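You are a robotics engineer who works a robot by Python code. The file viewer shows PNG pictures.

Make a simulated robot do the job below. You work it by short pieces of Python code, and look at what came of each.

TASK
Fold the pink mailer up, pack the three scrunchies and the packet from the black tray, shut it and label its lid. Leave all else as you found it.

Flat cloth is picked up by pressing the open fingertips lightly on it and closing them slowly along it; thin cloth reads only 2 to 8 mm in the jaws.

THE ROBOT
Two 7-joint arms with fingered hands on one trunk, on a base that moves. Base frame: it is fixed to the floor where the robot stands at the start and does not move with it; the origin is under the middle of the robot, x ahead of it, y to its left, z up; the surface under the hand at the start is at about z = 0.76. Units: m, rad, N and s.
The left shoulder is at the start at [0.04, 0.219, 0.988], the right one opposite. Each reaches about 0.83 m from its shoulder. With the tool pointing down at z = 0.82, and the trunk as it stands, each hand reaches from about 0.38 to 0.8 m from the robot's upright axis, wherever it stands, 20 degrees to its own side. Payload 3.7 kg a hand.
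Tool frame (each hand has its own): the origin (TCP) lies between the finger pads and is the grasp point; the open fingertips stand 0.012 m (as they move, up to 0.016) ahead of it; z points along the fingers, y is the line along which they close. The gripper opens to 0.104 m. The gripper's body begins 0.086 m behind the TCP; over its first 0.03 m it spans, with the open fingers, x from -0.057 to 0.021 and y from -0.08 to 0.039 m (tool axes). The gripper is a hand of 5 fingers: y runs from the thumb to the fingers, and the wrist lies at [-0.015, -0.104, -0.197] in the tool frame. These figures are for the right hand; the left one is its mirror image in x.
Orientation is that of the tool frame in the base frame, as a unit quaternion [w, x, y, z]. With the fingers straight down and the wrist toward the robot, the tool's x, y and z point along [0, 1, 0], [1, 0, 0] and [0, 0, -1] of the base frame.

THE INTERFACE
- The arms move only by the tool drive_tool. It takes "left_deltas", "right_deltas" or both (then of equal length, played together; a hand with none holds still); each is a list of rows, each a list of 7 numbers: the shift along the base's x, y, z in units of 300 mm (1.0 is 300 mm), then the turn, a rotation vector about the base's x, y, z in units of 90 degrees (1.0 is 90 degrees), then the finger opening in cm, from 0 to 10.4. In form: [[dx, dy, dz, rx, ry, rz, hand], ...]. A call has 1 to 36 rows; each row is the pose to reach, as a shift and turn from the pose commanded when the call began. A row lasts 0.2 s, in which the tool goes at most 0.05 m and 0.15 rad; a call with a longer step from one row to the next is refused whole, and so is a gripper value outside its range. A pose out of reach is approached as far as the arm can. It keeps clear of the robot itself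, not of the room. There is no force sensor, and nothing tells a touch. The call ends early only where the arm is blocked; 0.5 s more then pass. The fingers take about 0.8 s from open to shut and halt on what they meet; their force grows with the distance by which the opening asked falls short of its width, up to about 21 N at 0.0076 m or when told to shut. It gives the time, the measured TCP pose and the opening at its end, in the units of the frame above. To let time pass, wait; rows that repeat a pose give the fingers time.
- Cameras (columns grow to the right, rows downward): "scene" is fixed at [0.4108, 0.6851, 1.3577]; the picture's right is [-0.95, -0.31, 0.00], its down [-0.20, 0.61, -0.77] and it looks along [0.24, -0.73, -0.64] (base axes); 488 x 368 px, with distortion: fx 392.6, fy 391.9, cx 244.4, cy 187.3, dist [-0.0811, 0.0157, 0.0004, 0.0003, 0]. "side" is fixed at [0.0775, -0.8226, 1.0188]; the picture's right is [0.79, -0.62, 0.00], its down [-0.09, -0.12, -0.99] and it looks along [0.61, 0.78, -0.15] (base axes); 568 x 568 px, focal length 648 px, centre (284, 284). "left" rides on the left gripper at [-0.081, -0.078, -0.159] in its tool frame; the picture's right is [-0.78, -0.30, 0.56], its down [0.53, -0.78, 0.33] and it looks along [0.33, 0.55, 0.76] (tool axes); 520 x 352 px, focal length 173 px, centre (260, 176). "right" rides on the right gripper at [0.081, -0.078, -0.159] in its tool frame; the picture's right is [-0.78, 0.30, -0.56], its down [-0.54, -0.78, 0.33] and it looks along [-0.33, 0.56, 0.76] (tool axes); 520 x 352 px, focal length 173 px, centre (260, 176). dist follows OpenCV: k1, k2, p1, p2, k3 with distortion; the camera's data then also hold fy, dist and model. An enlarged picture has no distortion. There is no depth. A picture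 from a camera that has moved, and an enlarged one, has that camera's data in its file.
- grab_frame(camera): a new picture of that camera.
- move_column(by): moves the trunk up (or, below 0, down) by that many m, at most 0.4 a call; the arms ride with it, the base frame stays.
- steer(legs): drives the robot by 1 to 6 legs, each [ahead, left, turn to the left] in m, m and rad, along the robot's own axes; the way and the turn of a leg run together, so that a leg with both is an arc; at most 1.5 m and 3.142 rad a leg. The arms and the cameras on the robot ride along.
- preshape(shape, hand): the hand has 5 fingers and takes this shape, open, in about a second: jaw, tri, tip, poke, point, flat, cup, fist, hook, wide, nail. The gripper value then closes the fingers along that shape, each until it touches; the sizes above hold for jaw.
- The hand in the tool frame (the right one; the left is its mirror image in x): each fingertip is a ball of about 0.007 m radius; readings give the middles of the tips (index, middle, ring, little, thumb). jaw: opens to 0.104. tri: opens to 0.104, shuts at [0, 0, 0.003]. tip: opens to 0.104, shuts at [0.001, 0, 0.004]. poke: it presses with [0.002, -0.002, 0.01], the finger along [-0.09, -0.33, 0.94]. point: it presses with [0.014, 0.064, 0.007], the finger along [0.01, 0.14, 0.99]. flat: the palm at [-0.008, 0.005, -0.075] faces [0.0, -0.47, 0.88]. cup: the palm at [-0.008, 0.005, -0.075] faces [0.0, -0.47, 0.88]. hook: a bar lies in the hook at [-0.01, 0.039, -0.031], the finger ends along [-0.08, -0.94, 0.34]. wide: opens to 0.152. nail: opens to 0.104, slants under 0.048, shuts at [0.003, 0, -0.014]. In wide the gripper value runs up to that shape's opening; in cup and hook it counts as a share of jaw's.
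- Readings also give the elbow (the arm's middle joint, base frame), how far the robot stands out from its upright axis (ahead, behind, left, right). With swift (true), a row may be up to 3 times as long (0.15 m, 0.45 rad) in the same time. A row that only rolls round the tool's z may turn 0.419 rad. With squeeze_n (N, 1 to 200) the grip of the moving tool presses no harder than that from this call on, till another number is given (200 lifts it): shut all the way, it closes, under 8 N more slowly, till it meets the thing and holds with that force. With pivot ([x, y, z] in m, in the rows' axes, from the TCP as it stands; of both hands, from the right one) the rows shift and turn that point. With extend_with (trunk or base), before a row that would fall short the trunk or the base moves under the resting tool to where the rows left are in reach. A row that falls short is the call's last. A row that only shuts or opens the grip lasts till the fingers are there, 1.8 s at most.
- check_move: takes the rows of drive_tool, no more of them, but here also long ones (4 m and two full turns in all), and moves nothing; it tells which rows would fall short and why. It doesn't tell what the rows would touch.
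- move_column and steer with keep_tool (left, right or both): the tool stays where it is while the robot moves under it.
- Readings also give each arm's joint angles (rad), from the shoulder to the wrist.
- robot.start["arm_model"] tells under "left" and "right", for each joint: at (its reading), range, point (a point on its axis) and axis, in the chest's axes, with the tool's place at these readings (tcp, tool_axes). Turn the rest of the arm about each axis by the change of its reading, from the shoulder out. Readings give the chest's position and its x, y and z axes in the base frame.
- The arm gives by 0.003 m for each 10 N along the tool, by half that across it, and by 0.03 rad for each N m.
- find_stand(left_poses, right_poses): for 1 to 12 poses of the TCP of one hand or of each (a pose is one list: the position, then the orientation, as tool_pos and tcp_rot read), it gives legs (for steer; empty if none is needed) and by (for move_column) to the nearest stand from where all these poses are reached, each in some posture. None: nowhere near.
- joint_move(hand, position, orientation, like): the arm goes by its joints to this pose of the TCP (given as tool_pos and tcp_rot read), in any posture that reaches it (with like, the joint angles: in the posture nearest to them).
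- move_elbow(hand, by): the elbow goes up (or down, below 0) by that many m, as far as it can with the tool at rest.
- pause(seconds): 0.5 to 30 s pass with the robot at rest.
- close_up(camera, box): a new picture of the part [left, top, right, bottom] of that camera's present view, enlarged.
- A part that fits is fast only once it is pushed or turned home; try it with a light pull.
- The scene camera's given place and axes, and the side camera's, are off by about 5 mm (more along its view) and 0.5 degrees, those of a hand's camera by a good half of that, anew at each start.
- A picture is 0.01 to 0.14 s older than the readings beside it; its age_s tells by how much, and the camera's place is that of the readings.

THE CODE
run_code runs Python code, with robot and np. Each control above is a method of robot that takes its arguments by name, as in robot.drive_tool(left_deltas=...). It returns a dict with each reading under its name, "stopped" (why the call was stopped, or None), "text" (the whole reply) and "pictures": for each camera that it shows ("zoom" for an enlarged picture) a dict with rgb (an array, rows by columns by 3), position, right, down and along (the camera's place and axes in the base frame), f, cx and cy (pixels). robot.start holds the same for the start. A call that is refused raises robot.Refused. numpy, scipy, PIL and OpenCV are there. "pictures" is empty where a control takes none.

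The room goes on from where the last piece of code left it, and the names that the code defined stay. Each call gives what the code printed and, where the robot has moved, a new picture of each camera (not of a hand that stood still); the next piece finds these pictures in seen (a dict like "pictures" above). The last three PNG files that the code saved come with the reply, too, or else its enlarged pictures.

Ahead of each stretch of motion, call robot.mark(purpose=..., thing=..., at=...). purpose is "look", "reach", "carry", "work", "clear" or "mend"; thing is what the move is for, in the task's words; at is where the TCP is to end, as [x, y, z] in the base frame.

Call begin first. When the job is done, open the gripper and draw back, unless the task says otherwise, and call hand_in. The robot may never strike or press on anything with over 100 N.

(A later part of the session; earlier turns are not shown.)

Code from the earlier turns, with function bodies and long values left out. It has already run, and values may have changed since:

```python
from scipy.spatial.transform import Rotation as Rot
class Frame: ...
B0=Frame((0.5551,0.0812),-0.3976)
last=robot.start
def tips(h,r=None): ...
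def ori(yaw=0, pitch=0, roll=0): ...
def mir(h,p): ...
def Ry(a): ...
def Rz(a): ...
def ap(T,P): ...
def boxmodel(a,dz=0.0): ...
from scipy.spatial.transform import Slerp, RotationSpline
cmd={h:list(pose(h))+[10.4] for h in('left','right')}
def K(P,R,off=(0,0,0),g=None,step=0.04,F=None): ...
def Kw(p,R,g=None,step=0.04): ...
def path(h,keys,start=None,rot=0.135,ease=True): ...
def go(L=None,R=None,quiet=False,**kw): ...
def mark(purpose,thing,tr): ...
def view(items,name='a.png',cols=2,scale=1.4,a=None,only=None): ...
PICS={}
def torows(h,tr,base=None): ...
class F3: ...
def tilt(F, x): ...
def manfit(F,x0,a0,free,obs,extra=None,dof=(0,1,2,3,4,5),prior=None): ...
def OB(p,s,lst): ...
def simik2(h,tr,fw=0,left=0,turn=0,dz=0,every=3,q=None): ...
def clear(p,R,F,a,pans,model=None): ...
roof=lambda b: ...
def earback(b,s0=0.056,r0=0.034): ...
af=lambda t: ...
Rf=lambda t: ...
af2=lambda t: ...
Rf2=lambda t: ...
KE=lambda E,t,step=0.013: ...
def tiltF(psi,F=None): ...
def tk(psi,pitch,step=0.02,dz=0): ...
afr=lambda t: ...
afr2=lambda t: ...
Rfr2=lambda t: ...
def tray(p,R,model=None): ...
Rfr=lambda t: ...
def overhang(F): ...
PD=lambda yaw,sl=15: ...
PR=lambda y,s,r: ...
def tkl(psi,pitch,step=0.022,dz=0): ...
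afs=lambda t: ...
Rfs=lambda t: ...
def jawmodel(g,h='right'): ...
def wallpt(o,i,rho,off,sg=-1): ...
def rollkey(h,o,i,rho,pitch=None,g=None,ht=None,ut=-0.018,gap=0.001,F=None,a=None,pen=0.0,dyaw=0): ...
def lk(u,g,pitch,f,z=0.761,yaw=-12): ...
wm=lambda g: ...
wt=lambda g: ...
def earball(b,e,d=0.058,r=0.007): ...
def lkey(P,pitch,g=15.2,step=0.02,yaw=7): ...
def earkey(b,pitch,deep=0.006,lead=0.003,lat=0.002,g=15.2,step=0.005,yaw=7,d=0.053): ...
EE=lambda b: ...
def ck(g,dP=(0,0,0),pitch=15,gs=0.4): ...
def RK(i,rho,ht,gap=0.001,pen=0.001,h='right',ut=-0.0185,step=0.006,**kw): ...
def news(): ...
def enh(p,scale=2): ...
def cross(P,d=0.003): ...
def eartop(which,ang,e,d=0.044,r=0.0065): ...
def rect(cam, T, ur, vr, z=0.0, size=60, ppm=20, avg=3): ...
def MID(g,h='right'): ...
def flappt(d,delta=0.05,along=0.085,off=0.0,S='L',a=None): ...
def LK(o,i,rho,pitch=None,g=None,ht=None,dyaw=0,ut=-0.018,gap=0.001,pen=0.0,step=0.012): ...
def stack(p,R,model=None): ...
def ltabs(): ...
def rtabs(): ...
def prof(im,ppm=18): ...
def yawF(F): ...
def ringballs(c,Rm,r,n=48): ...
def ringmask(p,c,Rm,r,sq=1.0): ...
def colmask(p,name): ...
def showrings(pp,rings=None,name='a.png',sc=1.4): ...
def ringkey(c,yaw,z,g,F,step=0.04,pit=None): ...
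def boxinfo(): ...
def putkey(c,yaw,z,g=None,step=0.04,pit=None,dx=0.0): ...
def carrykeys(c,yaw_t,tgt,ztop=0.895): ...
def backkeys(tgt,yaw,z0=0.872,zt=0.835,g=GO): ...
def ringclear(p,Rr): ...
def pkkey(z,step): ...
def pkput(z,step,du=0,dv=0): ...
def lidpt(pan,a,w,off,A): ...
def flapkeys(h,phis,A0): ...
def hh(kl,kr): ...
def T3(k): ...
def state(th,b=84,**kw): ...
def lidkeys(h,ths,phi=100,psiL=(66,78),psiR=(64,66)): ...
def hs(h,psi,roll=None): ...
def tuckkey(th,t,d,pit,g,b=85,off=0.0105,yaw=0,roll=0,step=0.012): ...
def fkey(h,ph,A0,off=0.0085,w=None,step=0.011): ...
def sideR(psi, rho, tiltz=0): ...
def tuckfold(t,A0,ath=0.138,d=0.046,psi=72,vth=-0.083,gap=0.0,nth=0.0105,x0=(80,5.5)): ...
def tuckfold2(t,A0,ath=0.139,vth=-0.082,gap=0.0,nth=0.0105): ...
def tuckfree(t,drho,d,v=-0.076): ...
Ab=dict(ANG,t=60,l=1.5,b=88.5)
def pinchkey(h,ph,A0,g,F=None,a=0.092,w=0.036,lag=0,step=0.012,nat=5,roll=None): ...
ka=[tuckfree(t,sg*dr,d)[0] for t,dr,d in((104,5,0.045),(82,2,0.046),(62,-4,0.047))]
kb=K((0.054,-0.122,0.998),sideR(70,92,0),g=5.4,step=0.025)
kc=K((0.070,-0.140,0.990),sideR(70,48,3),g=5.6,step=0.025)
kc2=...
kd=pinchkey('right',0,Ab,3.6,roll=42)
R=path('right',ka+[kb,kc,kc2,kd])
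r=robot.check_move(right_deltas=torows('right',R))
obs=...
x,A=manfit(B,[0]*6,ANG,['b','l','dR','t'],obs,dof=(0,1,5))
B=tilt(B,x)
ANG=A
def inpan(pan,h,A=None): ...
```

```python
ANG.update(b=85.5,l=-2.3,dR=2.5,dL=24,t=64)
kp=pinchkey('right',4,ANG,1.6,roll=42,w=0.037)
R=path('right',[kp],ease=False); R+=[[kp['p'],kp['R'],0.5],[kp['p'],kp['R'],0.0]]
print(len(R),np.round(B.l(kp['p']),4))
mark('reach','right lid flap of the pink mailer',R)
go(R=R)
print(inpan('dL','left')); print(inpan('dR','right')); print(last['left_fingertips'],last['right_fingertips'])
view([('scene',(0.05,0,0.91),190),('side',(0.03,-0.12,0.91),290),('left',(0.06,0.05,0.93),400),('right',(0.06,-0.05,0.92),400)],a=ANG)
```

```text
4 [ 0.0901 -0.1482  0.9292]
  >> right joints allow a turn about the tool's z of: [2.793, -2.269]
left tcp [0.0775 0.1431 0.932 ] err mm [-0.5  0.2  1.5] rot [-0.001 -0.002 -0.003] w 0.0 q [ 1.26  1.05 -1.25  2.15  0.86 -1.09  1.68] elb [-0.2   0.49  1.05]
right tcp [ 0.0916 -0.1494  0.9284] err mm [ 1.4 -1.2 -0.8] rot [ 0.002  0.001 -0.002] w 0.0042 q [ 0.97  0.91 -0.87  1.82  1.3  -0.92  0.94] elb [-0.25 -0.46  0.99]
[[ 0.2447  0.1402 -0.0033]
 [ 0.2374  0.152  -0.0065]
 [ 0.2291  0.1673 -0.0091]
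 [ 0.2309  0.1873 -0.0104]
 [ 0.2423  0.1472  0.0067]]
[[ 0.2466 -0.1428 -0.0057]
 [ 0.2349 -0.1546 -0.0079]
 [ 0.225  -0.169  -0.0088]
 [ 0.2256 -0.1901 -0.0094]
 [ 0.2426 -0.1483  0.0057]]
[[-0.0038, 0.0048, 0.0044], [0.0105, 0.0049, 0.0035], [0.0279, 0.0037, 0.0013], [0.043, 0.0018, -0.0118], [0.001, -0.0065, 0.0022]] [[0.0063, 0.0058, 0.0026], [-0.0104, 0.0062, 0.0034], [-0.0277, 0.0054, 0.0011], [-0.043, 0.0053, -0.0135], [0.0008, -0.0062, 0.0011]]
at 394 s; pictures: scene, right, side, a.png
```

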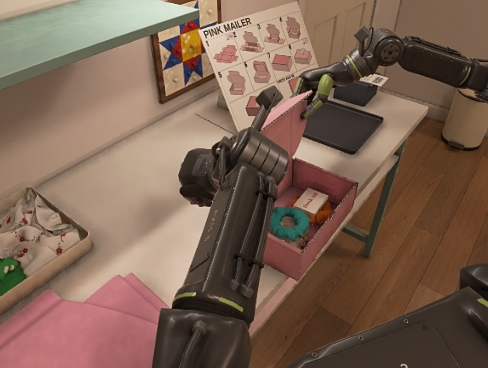

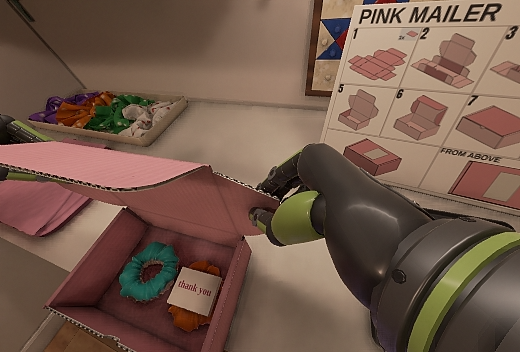

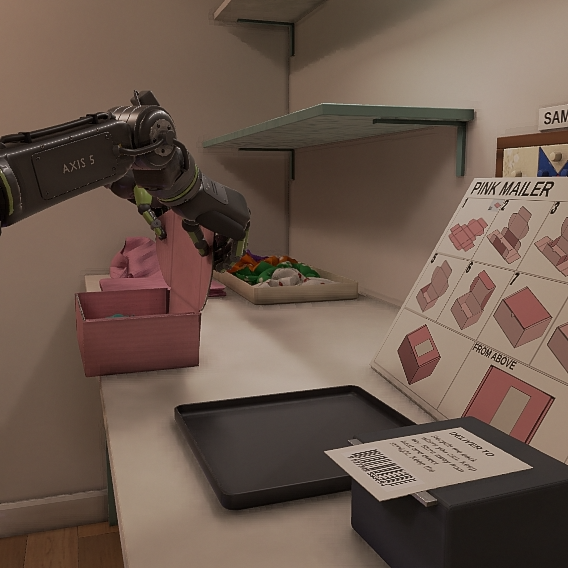

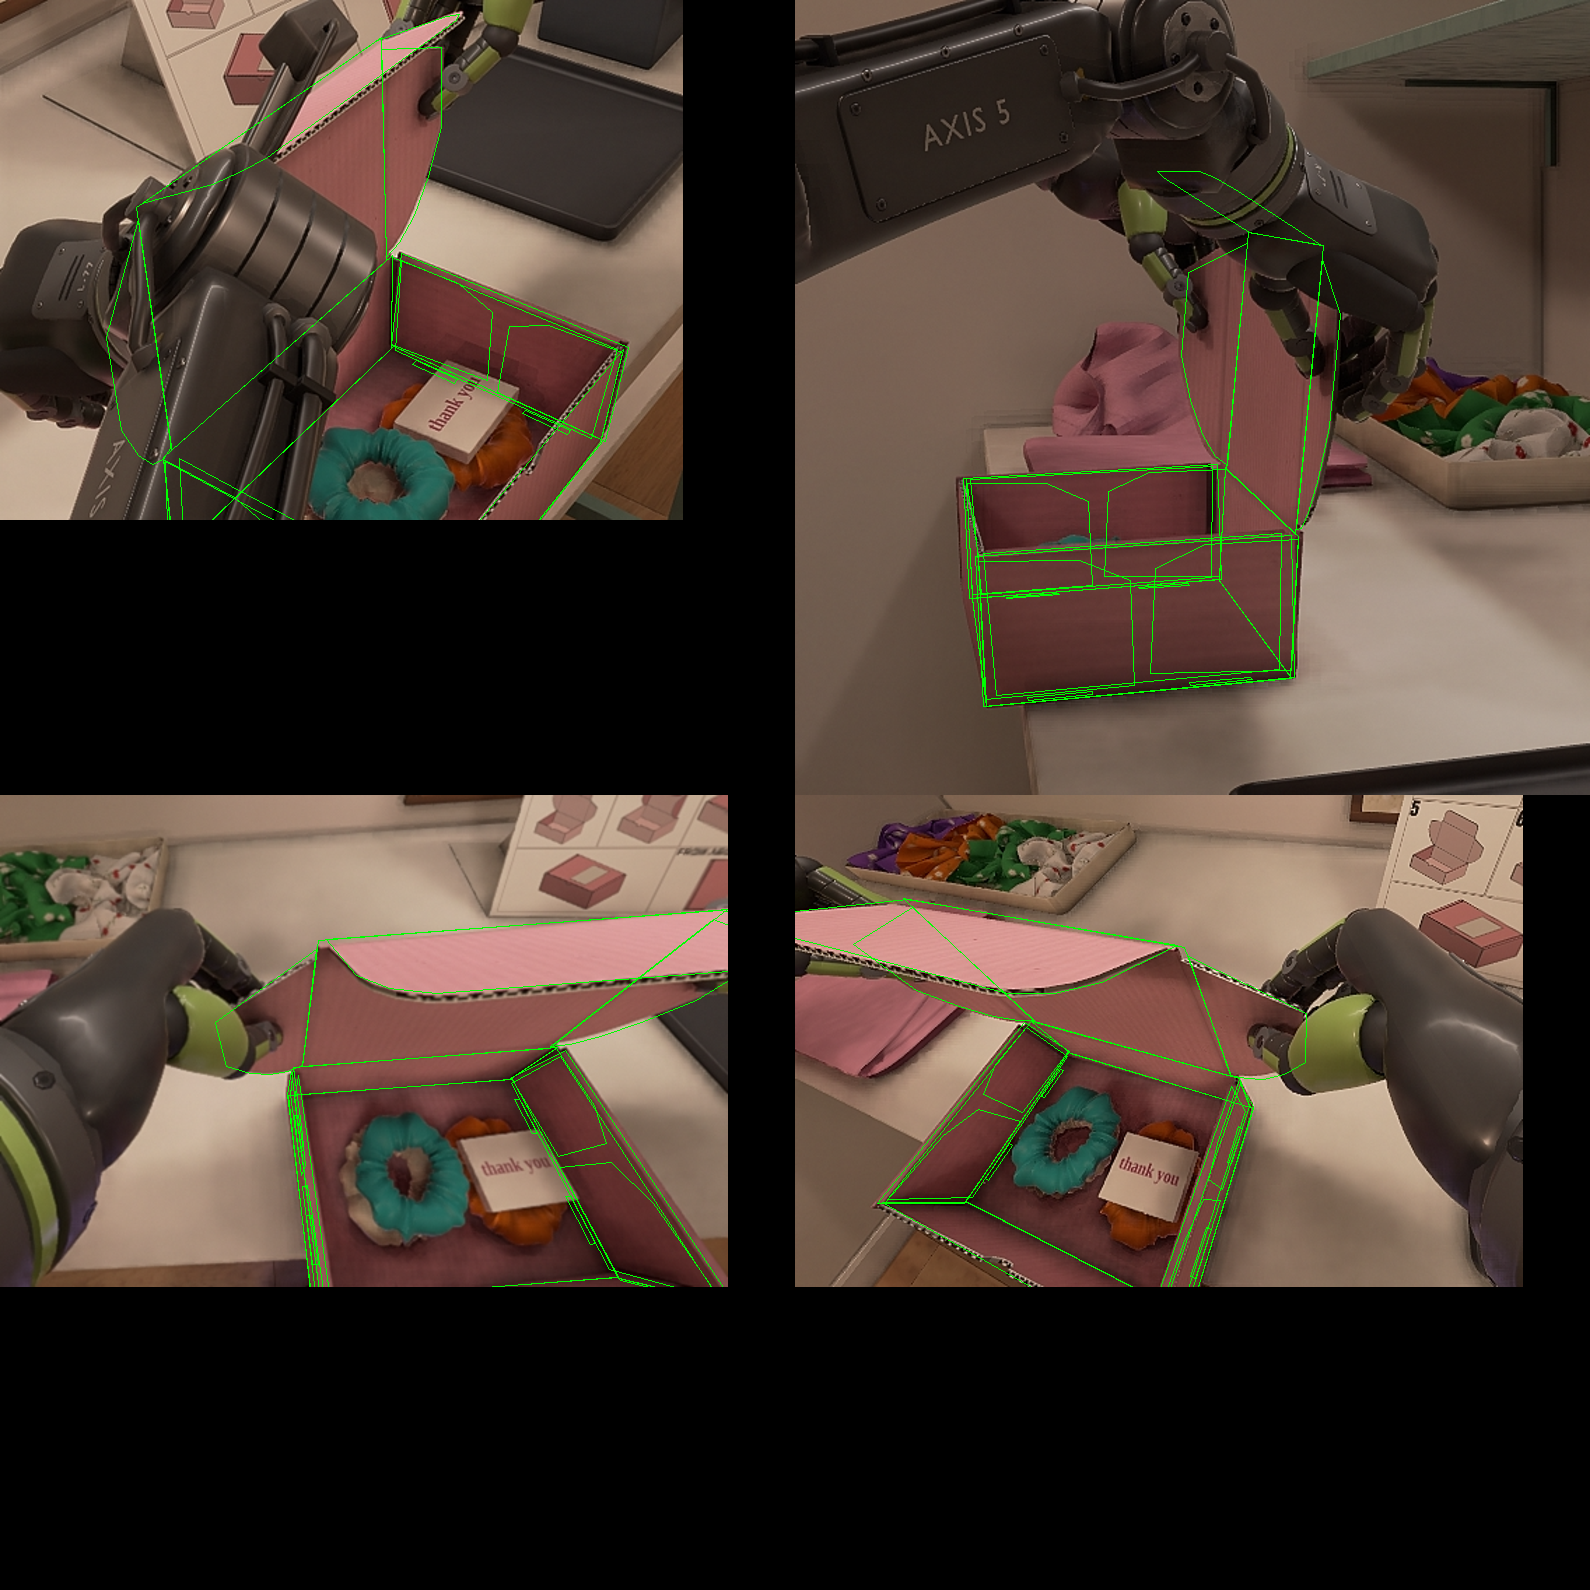

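```python
def Fmat(F): T=np.eye(4); T[:3,:3]=F.R; T[:3,3]=F.w([0,0,0]); return T
def Hmat(p,R): T=np.eye(4); T[:3,:3]=R; T[:3,3]=p; return T
PAN={'left':'dL','right':'dR'}
REL={h:np.linalg.inv(Fmat(B)@boxmodel(ANG)[PAN[h]][0])@Hmat(cmd[h][0],cmd[h][1]) for h in PAN}
def held(h,F,A,lead=0,dz=0):
    Tp=Fmat(F)@boxmodel(A)[PAN[h]][0]; T=Tp@REL[h]; p=T[:3,3]; R=T[:3,:3]
    ax=Tp[:3,0]*(1 if h=='left' else -1); c=p+R@np.array([0,0,0.003])
    Q=Rot.from_rotvec(ax*np.radians(lead)).as_matrix(); R=Q@R
    return [c-R@np.array([0,0,0.003])+[0,0,dz],R,0.0]
o0=B.w([0,0,0])[:2]; y0=yawF(B); o1=B0.w([-0.004,-0.014,0])[:2]; y1=yawF(B0)+np.radians(-0.5)
A0=dict(ANG)
tab=[(0.03,24,3,3,4,0),(0.12,25,4,8,10,0),(0.28,27,9,11,12,0),(0.46,30,16,13,12,0.5),(0.64,33,23,13,12,1.5),(0.80,37,31,13,11,3),(0.92,42,39,11,9,5),(0.98,48,47,7,4,7),(1,55,55,2,-2,8.5),(1,61,61,-3,-7,9.5)]
L=[];R=[];ST=[]
for s,pl,pr,ll,lr,dl in tab:
    F=Frame(o0+(o1-o0)*s,y0+(y1-y0)*s); A=dict(A0,dL=pl,dR=pr,l=A0['l']+dl); ST.append((F,A))
    L.append(held('left',F,A,ll,0.0005)); R.append(held('right',F,A,lr,0.001))
for a_,b_,(F,A) in list(zip(L,R,ST))[1::2]:
    print(np.round(F.l(a_[0]),3),np.round(F.l(b_[0]),3),hh(a_,b_),clear(a_[0],a_[1],F,A,['l','t'],jawmodel(0,'left')),clear(b_[0],b_[1],F,A,['l','t'],jawmodel(0)))
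simik2('left',L); simik2('right',R)
r=robot.check_move(left_deltas=torows('left',L),right_deltas=torows('right',R)); print(r['text'].split('\n')[0])
print([round(np.degrees(Rot.from_matrix(b_[1]@a_[1].T).magnitude()),1) for a_,b_ in zip([cmd['right']]+R,R)],[round(np.degrees(Rot.from_matrix(b_[1]@a_[1].T).magnitude()),1) for a_,b_ in zip([cmd['left']]+L,L)])
```

```text
[0.077 0.143 0.931] [ 0.089 -0.148  0.93 ] (259, 'cam', 'cam') {'l': (21.7, 'ix'), 't': (46.9, 'th3'), 'table': (149.4, 'ring')} {'l': (25.0, 'ix'), 't': (54.4, 'ix2'), 'table': (144.6, 'lit')}
[0.073 0.141 0.931] [ 0.08  -0.146  0.931] (209, 'cam', 'cam') {'l': (22.3, 'ix'), 't': (41.0, 'th3'), 'table': (150.2, 'ring')} {'l': (25.3, 'ix'), 't': (52.5, 'th3'), 'table': (146.7, 'lit')}
[0.066 0.138 0.931] [ 0.067 -0.142  0.932] (161, 'cam', 'cam') {'l': (22.3, 'ix'), 't': (37.3, 'th3'), 'table': (149.9, 'ring')} {'l': (25.1, 'ix'), 't': (45.1, 'th3'), 'table': (147.4, 'lit')}
[0.054 0.134 0.93 ] [ 0.052 -0.135  0.93 ] (123, 'cam', 'cam') {'l': (21.5, 'ix'), 't': (34.8, 'th3'), 'table': (148.0, 'ring')} {'l': (24.2, 'ix'), 't': (41.5, 'th3'), 'table': (145.0, 'lit')}
[0.045 0.127 0.928] [ 0.043 -0.127  0.929] (98, 'cam', 'cam') {'l': (20.3, 'ix'), 't': (33.1, 'th3'), 'table': (146.1, 'ring')} {'l': (22.8, 'ix'), 't': (40.0, 'th3'), 'table': (142.3, 'lit')}
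0 [ 1.26  1.03 -1.25  2.15  0.82 -1.14  1.74] err 0.000 0.00 elb [-0.29  0.46  1.05] wr [-0.14  0.21  1.09] d 0.326
3 [ 1.28  0.87 -1.26  2.1   0.66 -1.41  1.97] err 0.000 0.00 elb [-0.25  0.42  1.04] wr [-0.12  0.16  1.09] d 0.339
6 [ 1.27  0.76 -1.29  2.06  0.49 -1.54  2.11] err 0.000 0.00 elb [-0.23  0.4   1.03] wr [-0.12  0.13  1.07] d 0.349
9 [ 1.22  0.71 -1.31  2.11  0.34 -1.66  2.22] err 0.000 0.00 elb [-0.22  0.39  1.02] wr [-0.14  0.11  1.06] d 0.336
0 [ 0.98  0.91 -0.88  1.87  1.18 -0.93  1.09] err 0.000 0.00 elb [-0.28 -0.49  0.99] wr [-0.07 -0.3   1.07] d 0.394
3 [ 0.98  0.83 -0.92  2.03  0.67 -1.21  1.68] err 0.000 0.00 elb [-0.27 -0.47  0.98] wr [-0.11 -0.24  1.07] d 0.357
6 [ 0.98  0.64 -1.    2.09  0.27 -1.63  2.04] err 0.000 0.00 elb [-0.24 -0.42  0.96] wr [-0.13 -0.17  1.06] d 0.340
9 [ 0.93  0.56 -1.05  2.13  0.07 -1.76  2.14] err 0.000 0.00 elb [-0.23 -0.4   0.94] wr [-0.15 -0.13  1.04] d 0.331
every row is in reach
[np.float64(4.6), np.float64(7.4), np.float64(7.7), np.float64(7.8), np.float64(7.8), np.float64(7.8), np.float64(6.8), np.float64(3.8), np.float64(2.6), np.float64(1.4)] [np.float64(2.9), np.float64(5.6), np.float64(4.3), np.float64(4.2), np.float64(2.4), np.float64(3.6), np.float64(3.2), np.float64(2.6), np.float64(2.4), np.float64(1.4)]
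at 394 s; pictures: scene, side
```

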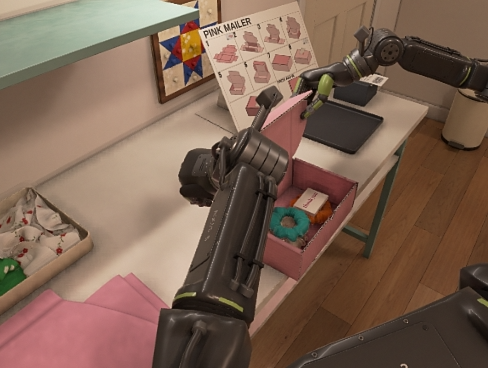

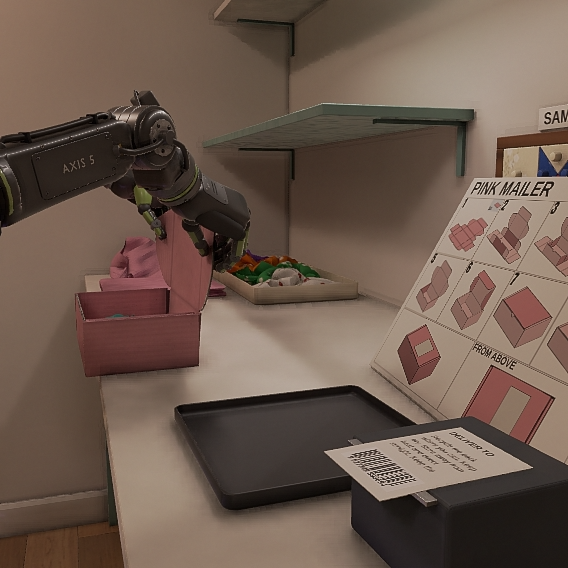

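```python
mark('work','lid flaps of the pink mailer',R)
ok=go(L=L,R=R)
B,ANG=ST[-1]; B=tilt(B,[0]*6)
print(inpan('dL','left')); print(inpan('dR','right'))
view([('scene',(0.05,0,0.89),190),('side',(0.03,-0.12,0.89),260),('left',(0.05,0.05,0.90),400),('right',(0.05,-0.05,0.90),400)],a=ANG)
```

```text
>> left joints allow a turn about the tool's z of: [6.283, -1.047]
  >> right joints allow a turn about the tool's z of: [0.873, -6.283]
left tcp [0.1162 0.1221 0.9301] err mm [0.9 3.1 1.8] rot [ 0.005 -0.001  0.009] w 0.0 q [ 1.27  0.72 -1.36  2.12  0.37 -1.66  2.25] elb [-0.13  0.41  1.03]
right tcp [ 0.0942 -0.1385  0.9312] err mm [ 0.6 -3.8  2.4] rot [ 0.004 -0.004 -0.017] w 0.004 q [ 0.94  0.57 -1.05  2.14  0.07 -1.77  2.15] elb [-0.19 -0.38  0.94]
[[ 0.247   0.1371 -0.0091]
 [ 0.238   0.1523 -0.0097]
 [ 0.2318  0.1686 -0.0099]
 [ 0.232   0.1873 -0.0159]
 [ 0.2465  0.1443  0.0024]]
[[ 0.2517 -0.1386 -0.0078]
 [ 0.241  -0.1538 -0.0107]
 [ 0.2308 -0.1695 -0.0117]
 [ 0.2295 -0.1887 -0.0161]
 [ 0.2473 -0.147   0.002 ]]
at 396 s; pictures: scene, right, left, side, a.png
```

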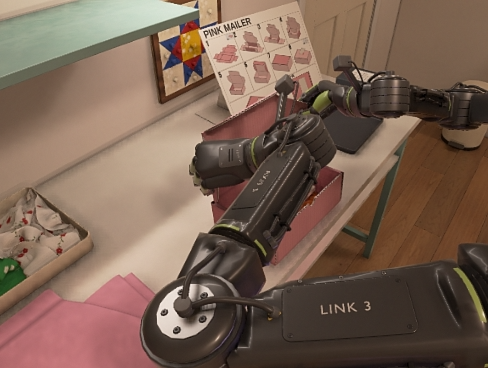

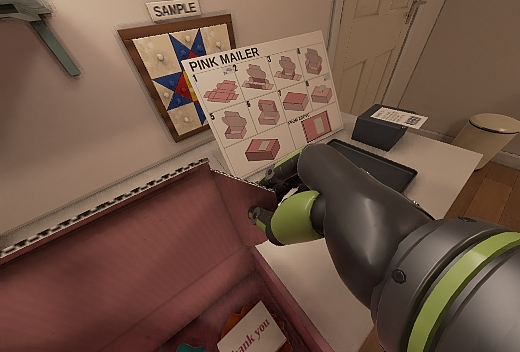

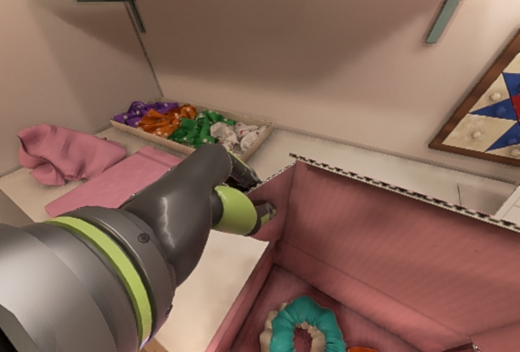

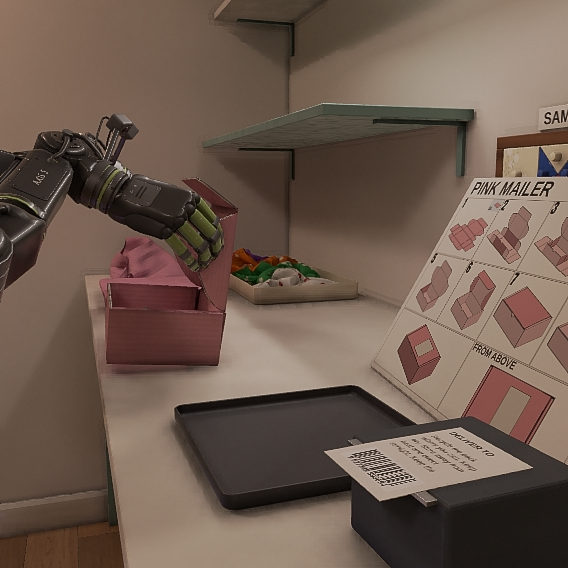

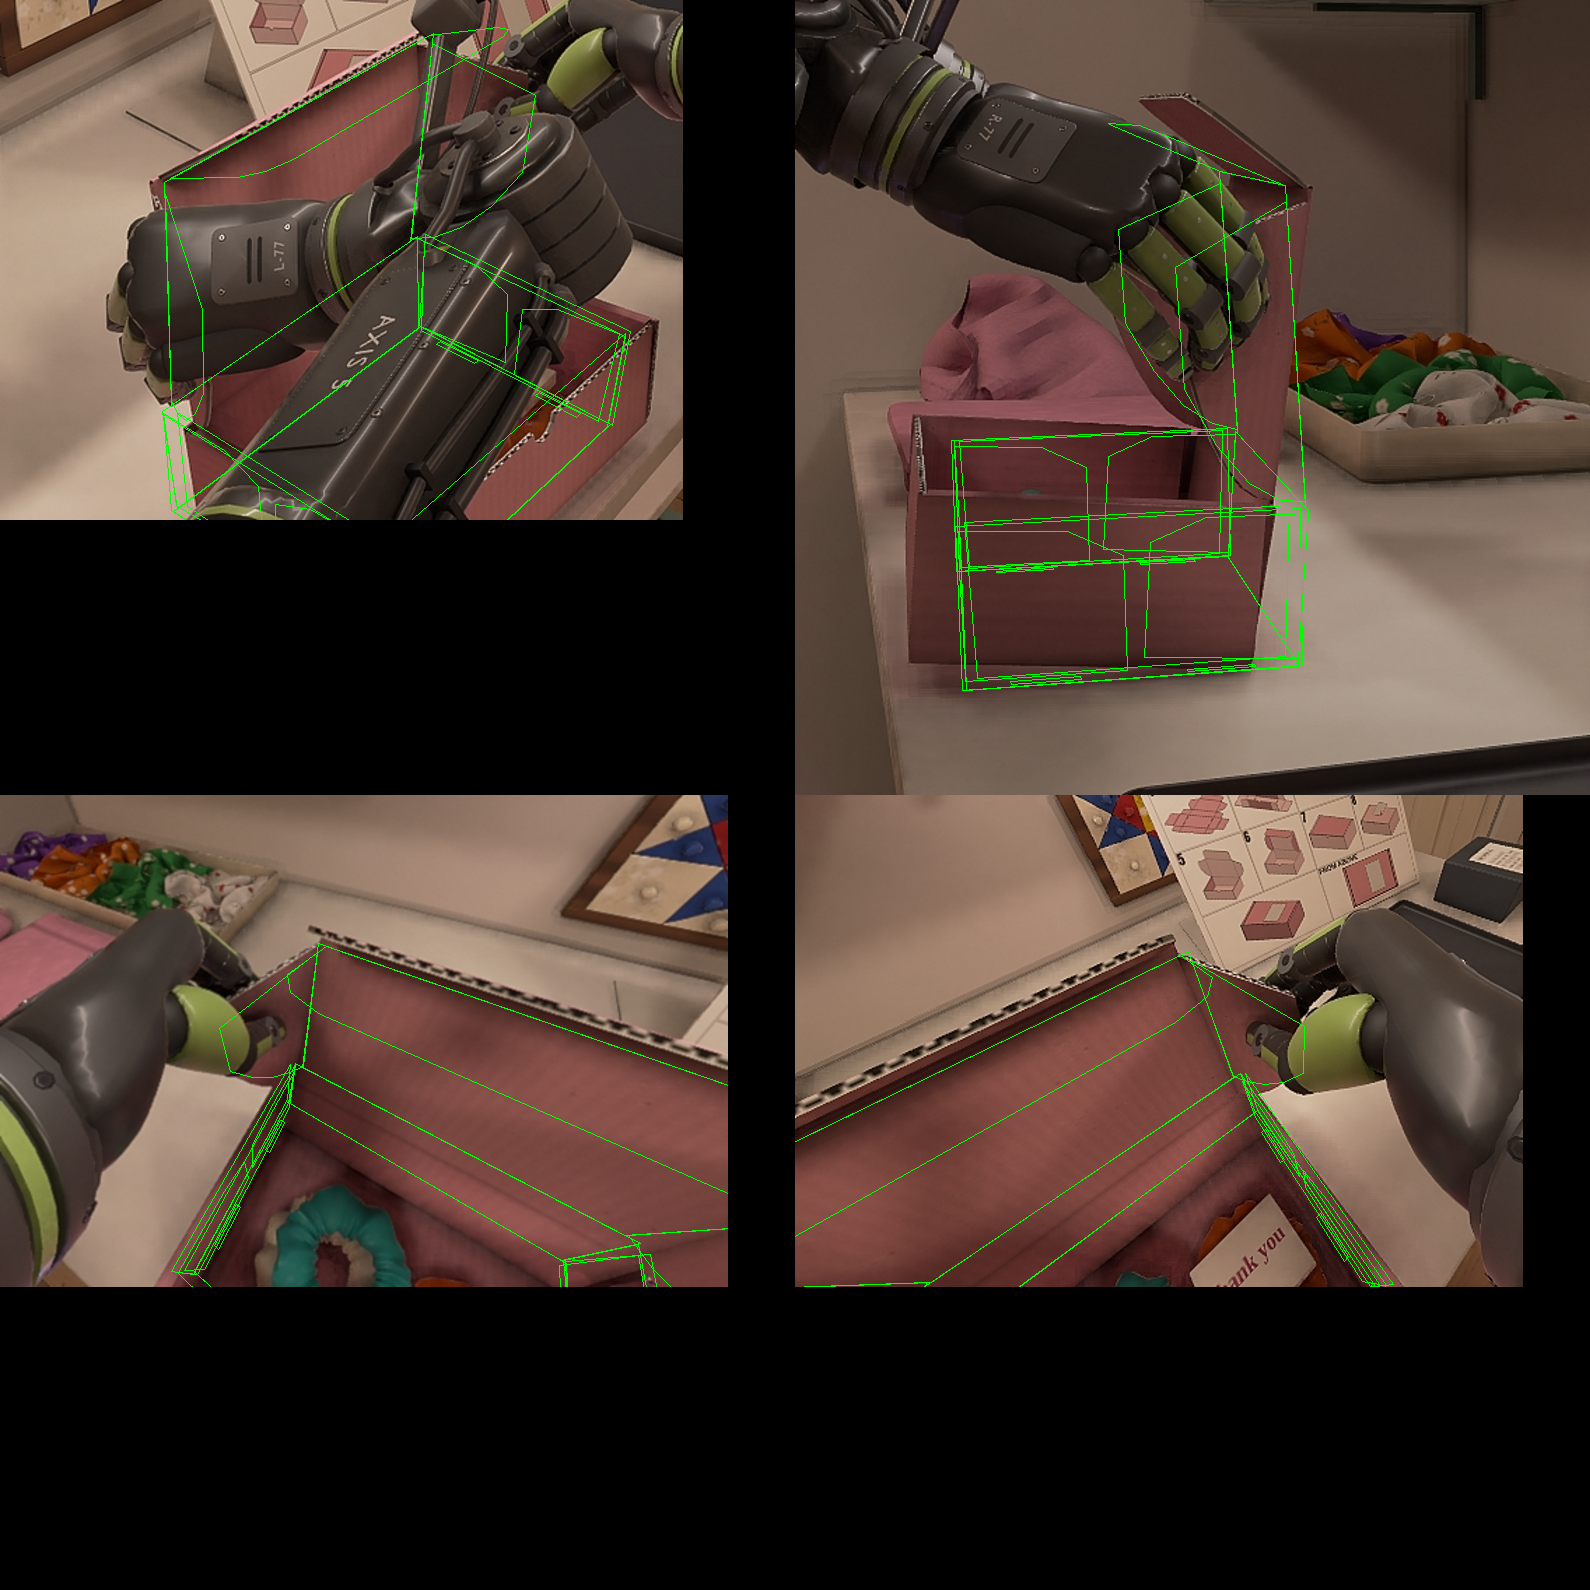

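```python
obs=OB(PICS[1],1.4,[((114,661),'oR',(-.0776,-.1195)),((114,502),'oR',(-.0776,-.195)),((458,663),'oR',(.0776,-.1195)),((118,418),'oL',(-.0776,.195)),((516,188),'l',(.300,-.1093)),((398,97),'t',(.369,-.085)),((346,100),'t',(.369,.085)),((511,203),'dR',(.293,-.1093))])
obs+=OB(PICS[0],1.4,[((657,321),'oR',(-.0776,-.195)),((152,184),'l',(.300,.1093)),((420,39),'l',(.300,-.1093)),((186,421),'oL',(.0776,.195))])
obs+=OB(PICS[2],1.4,[((229,205),'dL',(.269,.1735))])
obs+=OB(PICS[3],1.4,[((502,205),'dR',(.269,-.1735))])
x,A=manfit(B,[0]*6,dict(ANG,l=0),['b','l','dR','dL','t'],obs,dof=(0,1,2,4,5))
Bflat=B; Bt=tilt(B,x); B=Bt; ANG=A
print(inpan('dL','left')); print(inpan('dR','right'))
view([('scene',(0.05,0,0.89),190),('side',(0.03,-0.12,0.89),260),('left',(0.05,0.05,0.90),400),('right',(0.05,-0.05,0.90),400)],a=ANG)
```

```text
x [-0.0229 -0.0009  0.0096  0.      3.5435  0.1968] {'b': 65.1, 'l': 29.4, 'dR': 51.3, 'dL': 49.1, 't': 49.5} res mm [ 0.3  1.2  1.8 -2.1  0.9 -1.5  1.7 -0.7 -0.3  2.6 -3.6  0.   2.8 -0.6  2.2  2.8  2.7  1.9 -0.4 -1.6 -0.7 -3.7  1.2  1.2 -3.9  1.3  1.2  0.3]
[[0.2503 0.1454 0.002 ]
 [0.2409 0.1602 0.0044]
 [0.2343 0.1761 0.0074]
 [0.2341 0.1956 0.0053]
 [0.2495 0.1501 0.0148]]
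[[ 0.255  -0.1467  0.0038]
 [ 0.2439 -0.162   0.0034]
 [ 0.2333 -0.1773  0.0049]
 [ 0.2316 -0.1969  0.0039]
 [ 0.2502 -0.1532  0.0149]]
at 396 s; pictures: a.png
```

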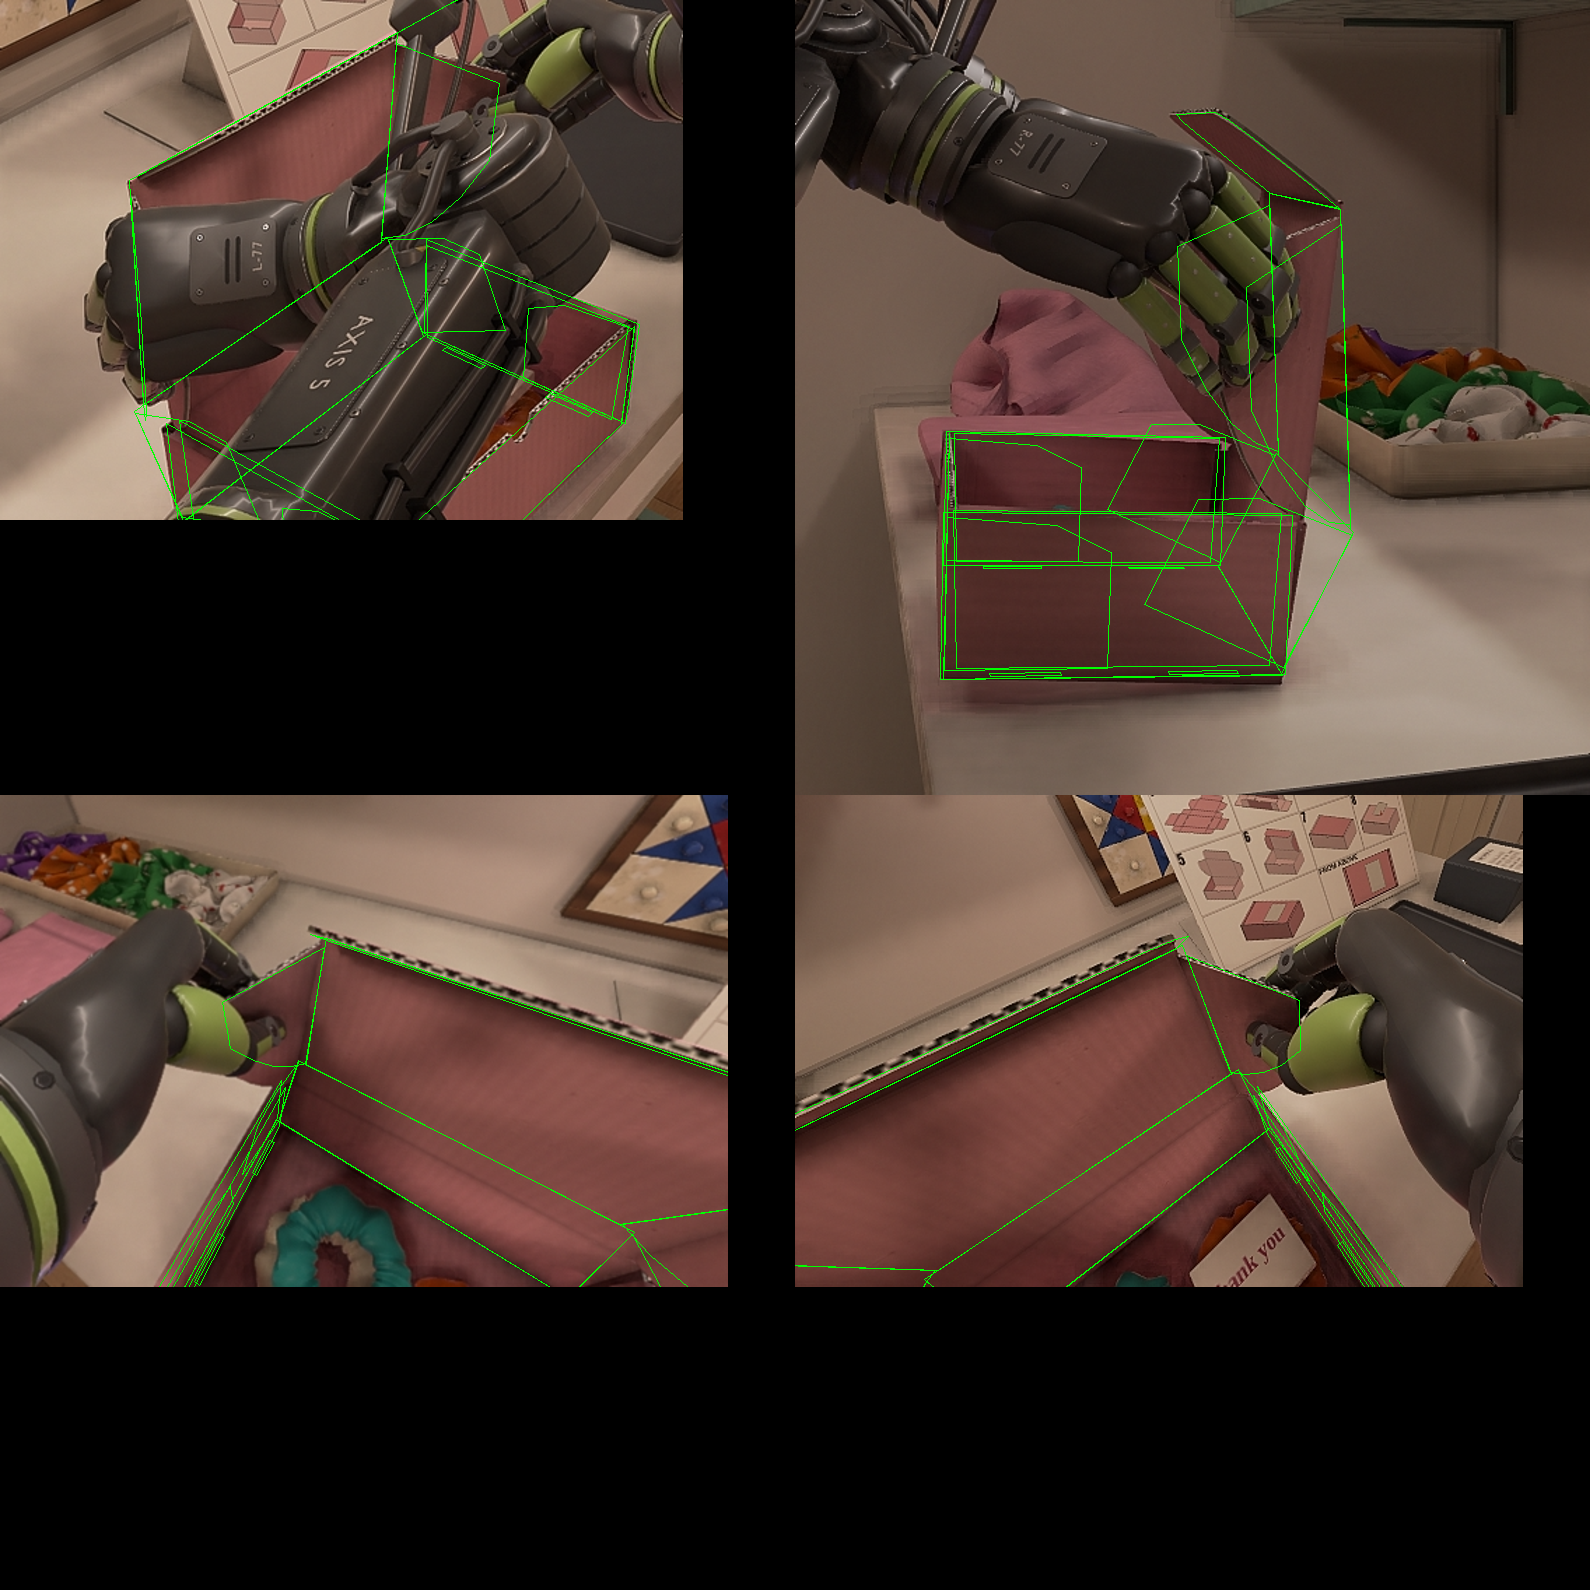

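```python
obs2=obs+OB(PICS[1],1.4,[((508,520),'l',(.150,-.1093))])+OB(PICS[0],1.4,[((168,399),'l',(.150,.1093))])
x,A=manfit(Bflat,[0]*6,dict(ANG,b=85,l=0,t=62),['l','dR','dL','t'],obs2,dof=(0,1,2,4,5))
B=tilt(Bflat,x); ANG=A
print(inpan('dL','left')); print(inpan('dR','right')); print('corners z',np.round([B.w([u,v,0.76])[2] for u in(-.076,.076) for v in(-.12,.12)],4))
view([('scene',(0.05,0,0.89),190),('side',(0.03,-0.12,0.89),260),('left',(0.05,0.05,0.90),400),('right',(0.05,-0.05,0.90),400)],a=ANG)
```

```text
x [-0.0227 -0.0014  0.0078  0.      4.7232 -0.1519] {'l': 1.5, 'dR': 58.8, 'dL': 56.6, 't': 61.5} res mm [-0.1  1.4  3.  -1.9  0.5  2.   4.4 -0.6  0.6 -0.4 -4.7 -0.4  2.7 -1.   2.  -0.3  1.7  1.5 -1.1 -5.5 -0.3 -7.1  0.4  2.2 -2.9  1.6  1.4  0.7 -0.6
  1.5  2.3  9. ]
[[ 0.243   0.1404 -0.0072]
 [ 0.2317  0.154  -0.0076]
 [ 0.2229  0.1691 -0.0074]
 [ 0.2206  0.188  -0.0119]
 [ 0.2403  0.1465  0.0047]]
[[ 0.2474 -0.14   -0.0041]
 [ 0.2346 -0.1534 -0.0076]
 [ 0.222  -0.1672 -0.0092]
 [ 0.218  -0.1861 -0.0131]
 [ 0.2407 -0.1471  0.0055]]
corners z [0.7741 0.7741 0.7616 0.7616]
at 396 s; pictures: a.png
```

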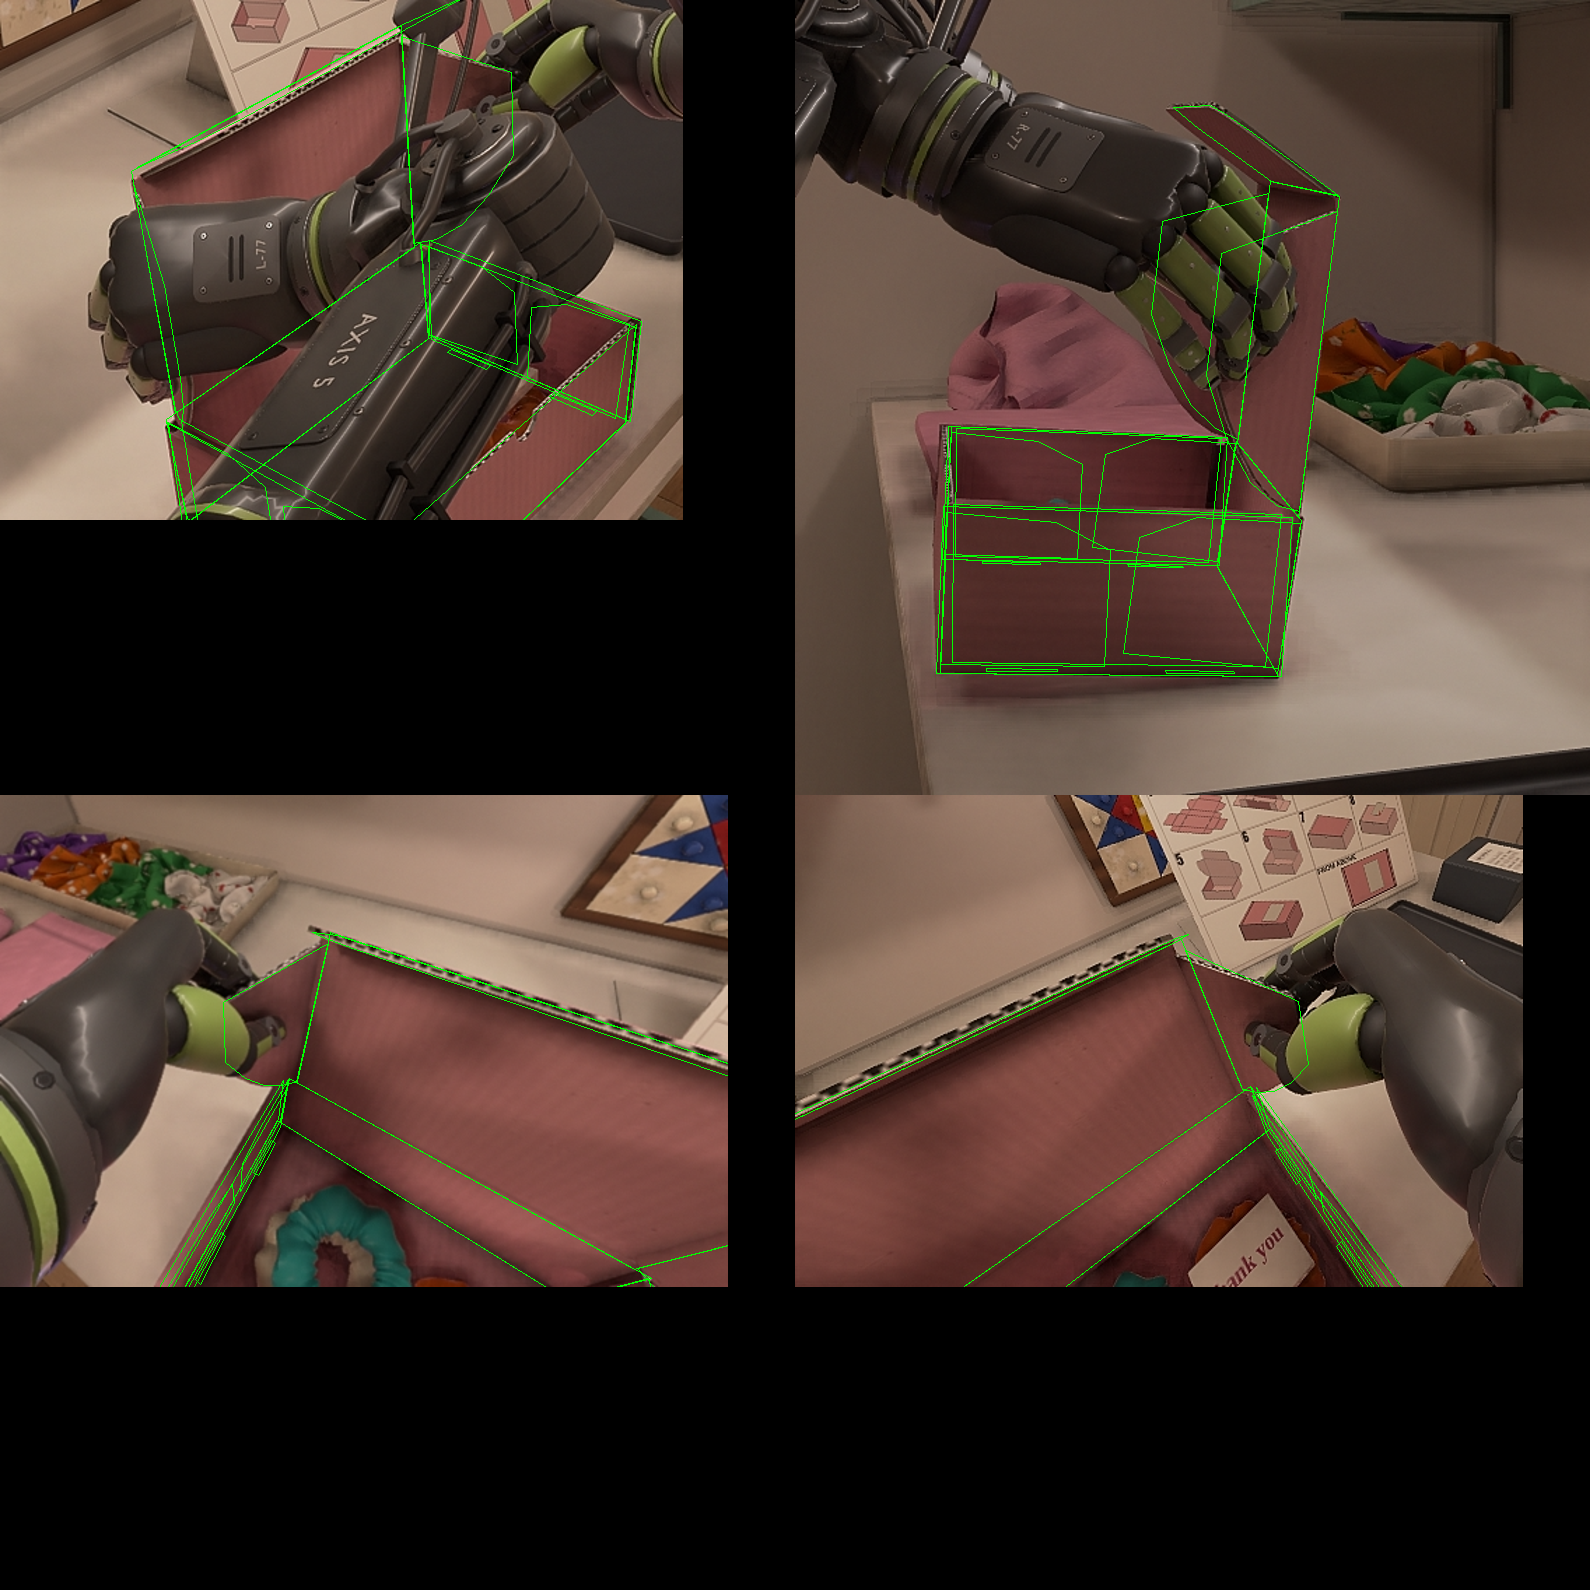

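```python
Bt=B
be=Bt.w([0.076,0,0.76]); yw=yawF(Bt); Bf=Frame((be-Rz(np.degrees(yw))@np.array([0.076,0,0]))[:2],yw)
def partial(s):
    ang=4.72*(1-s); R=Bf.R@Ry(ang); piv=np.array([0.076,0,0.76]); return F3(R,Bf.w(piv)+[0,0,0.0016*(1-s)]-R@piv)
print(np.round(partial(0).w([-.076,0,0.76])-Bt.w([-.076,0,0.76]),4))
REL={h:np.linalg.inv(Fmat(B)@boxmodel(ANG)[PAN[h]][0])@Hmat(cmd[h][0],cmd[h][1]) for h in PAN}
A0=dict(ANG); L=[];R=[];ST=[]
for s,dp,dl,dz in((0.3,4,0.5,-0.001),(0.7,11,1.5,-0.002),(1,19,3,-0.003)):
    F=partial(s); A=dict(A0,dL=A0['dL']+dp+1,dR=A0['dR']+dp,l=A0['l']+dl); ST.append((F,A))
    L.append(held('left',F,A,-dp*0.85,dz)); R.append(held('right',F,A,-dp*0.85,dz))
def IXo(g,h): return mir(h,[0.0055,g/200+0.0062,0.0033])
for h,T in(('left',L),('right',R)):
    p,Rr,_=T[-1]; Rb=Bf.R.T@Rr; print(h,'index cmd in flap',np.round(ap(np.linalg.inv(boxmodel(ST[-1][1])[PAN[h]][0]),Bf.l(p+Rr@IXo(0,h))),4),'y',np.round(Rb[:,1],2),'z',np.round(Rb[:,2],2))
```

```text
[-0.  0. -0.]
left index cmd in flap [ 0.2382  0.1401 -0.0011] y [0.58 0.78 0.25] z [ 0.65 -0.26 -0.71]
right index cmd in flap [ 0.2391 -0.1404  0.0006] y [ 0.55 -0.81  0.23] z [ 0.72  0.31 -0.62]
at 396 s; pictures: none, as the robot has not moved
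```

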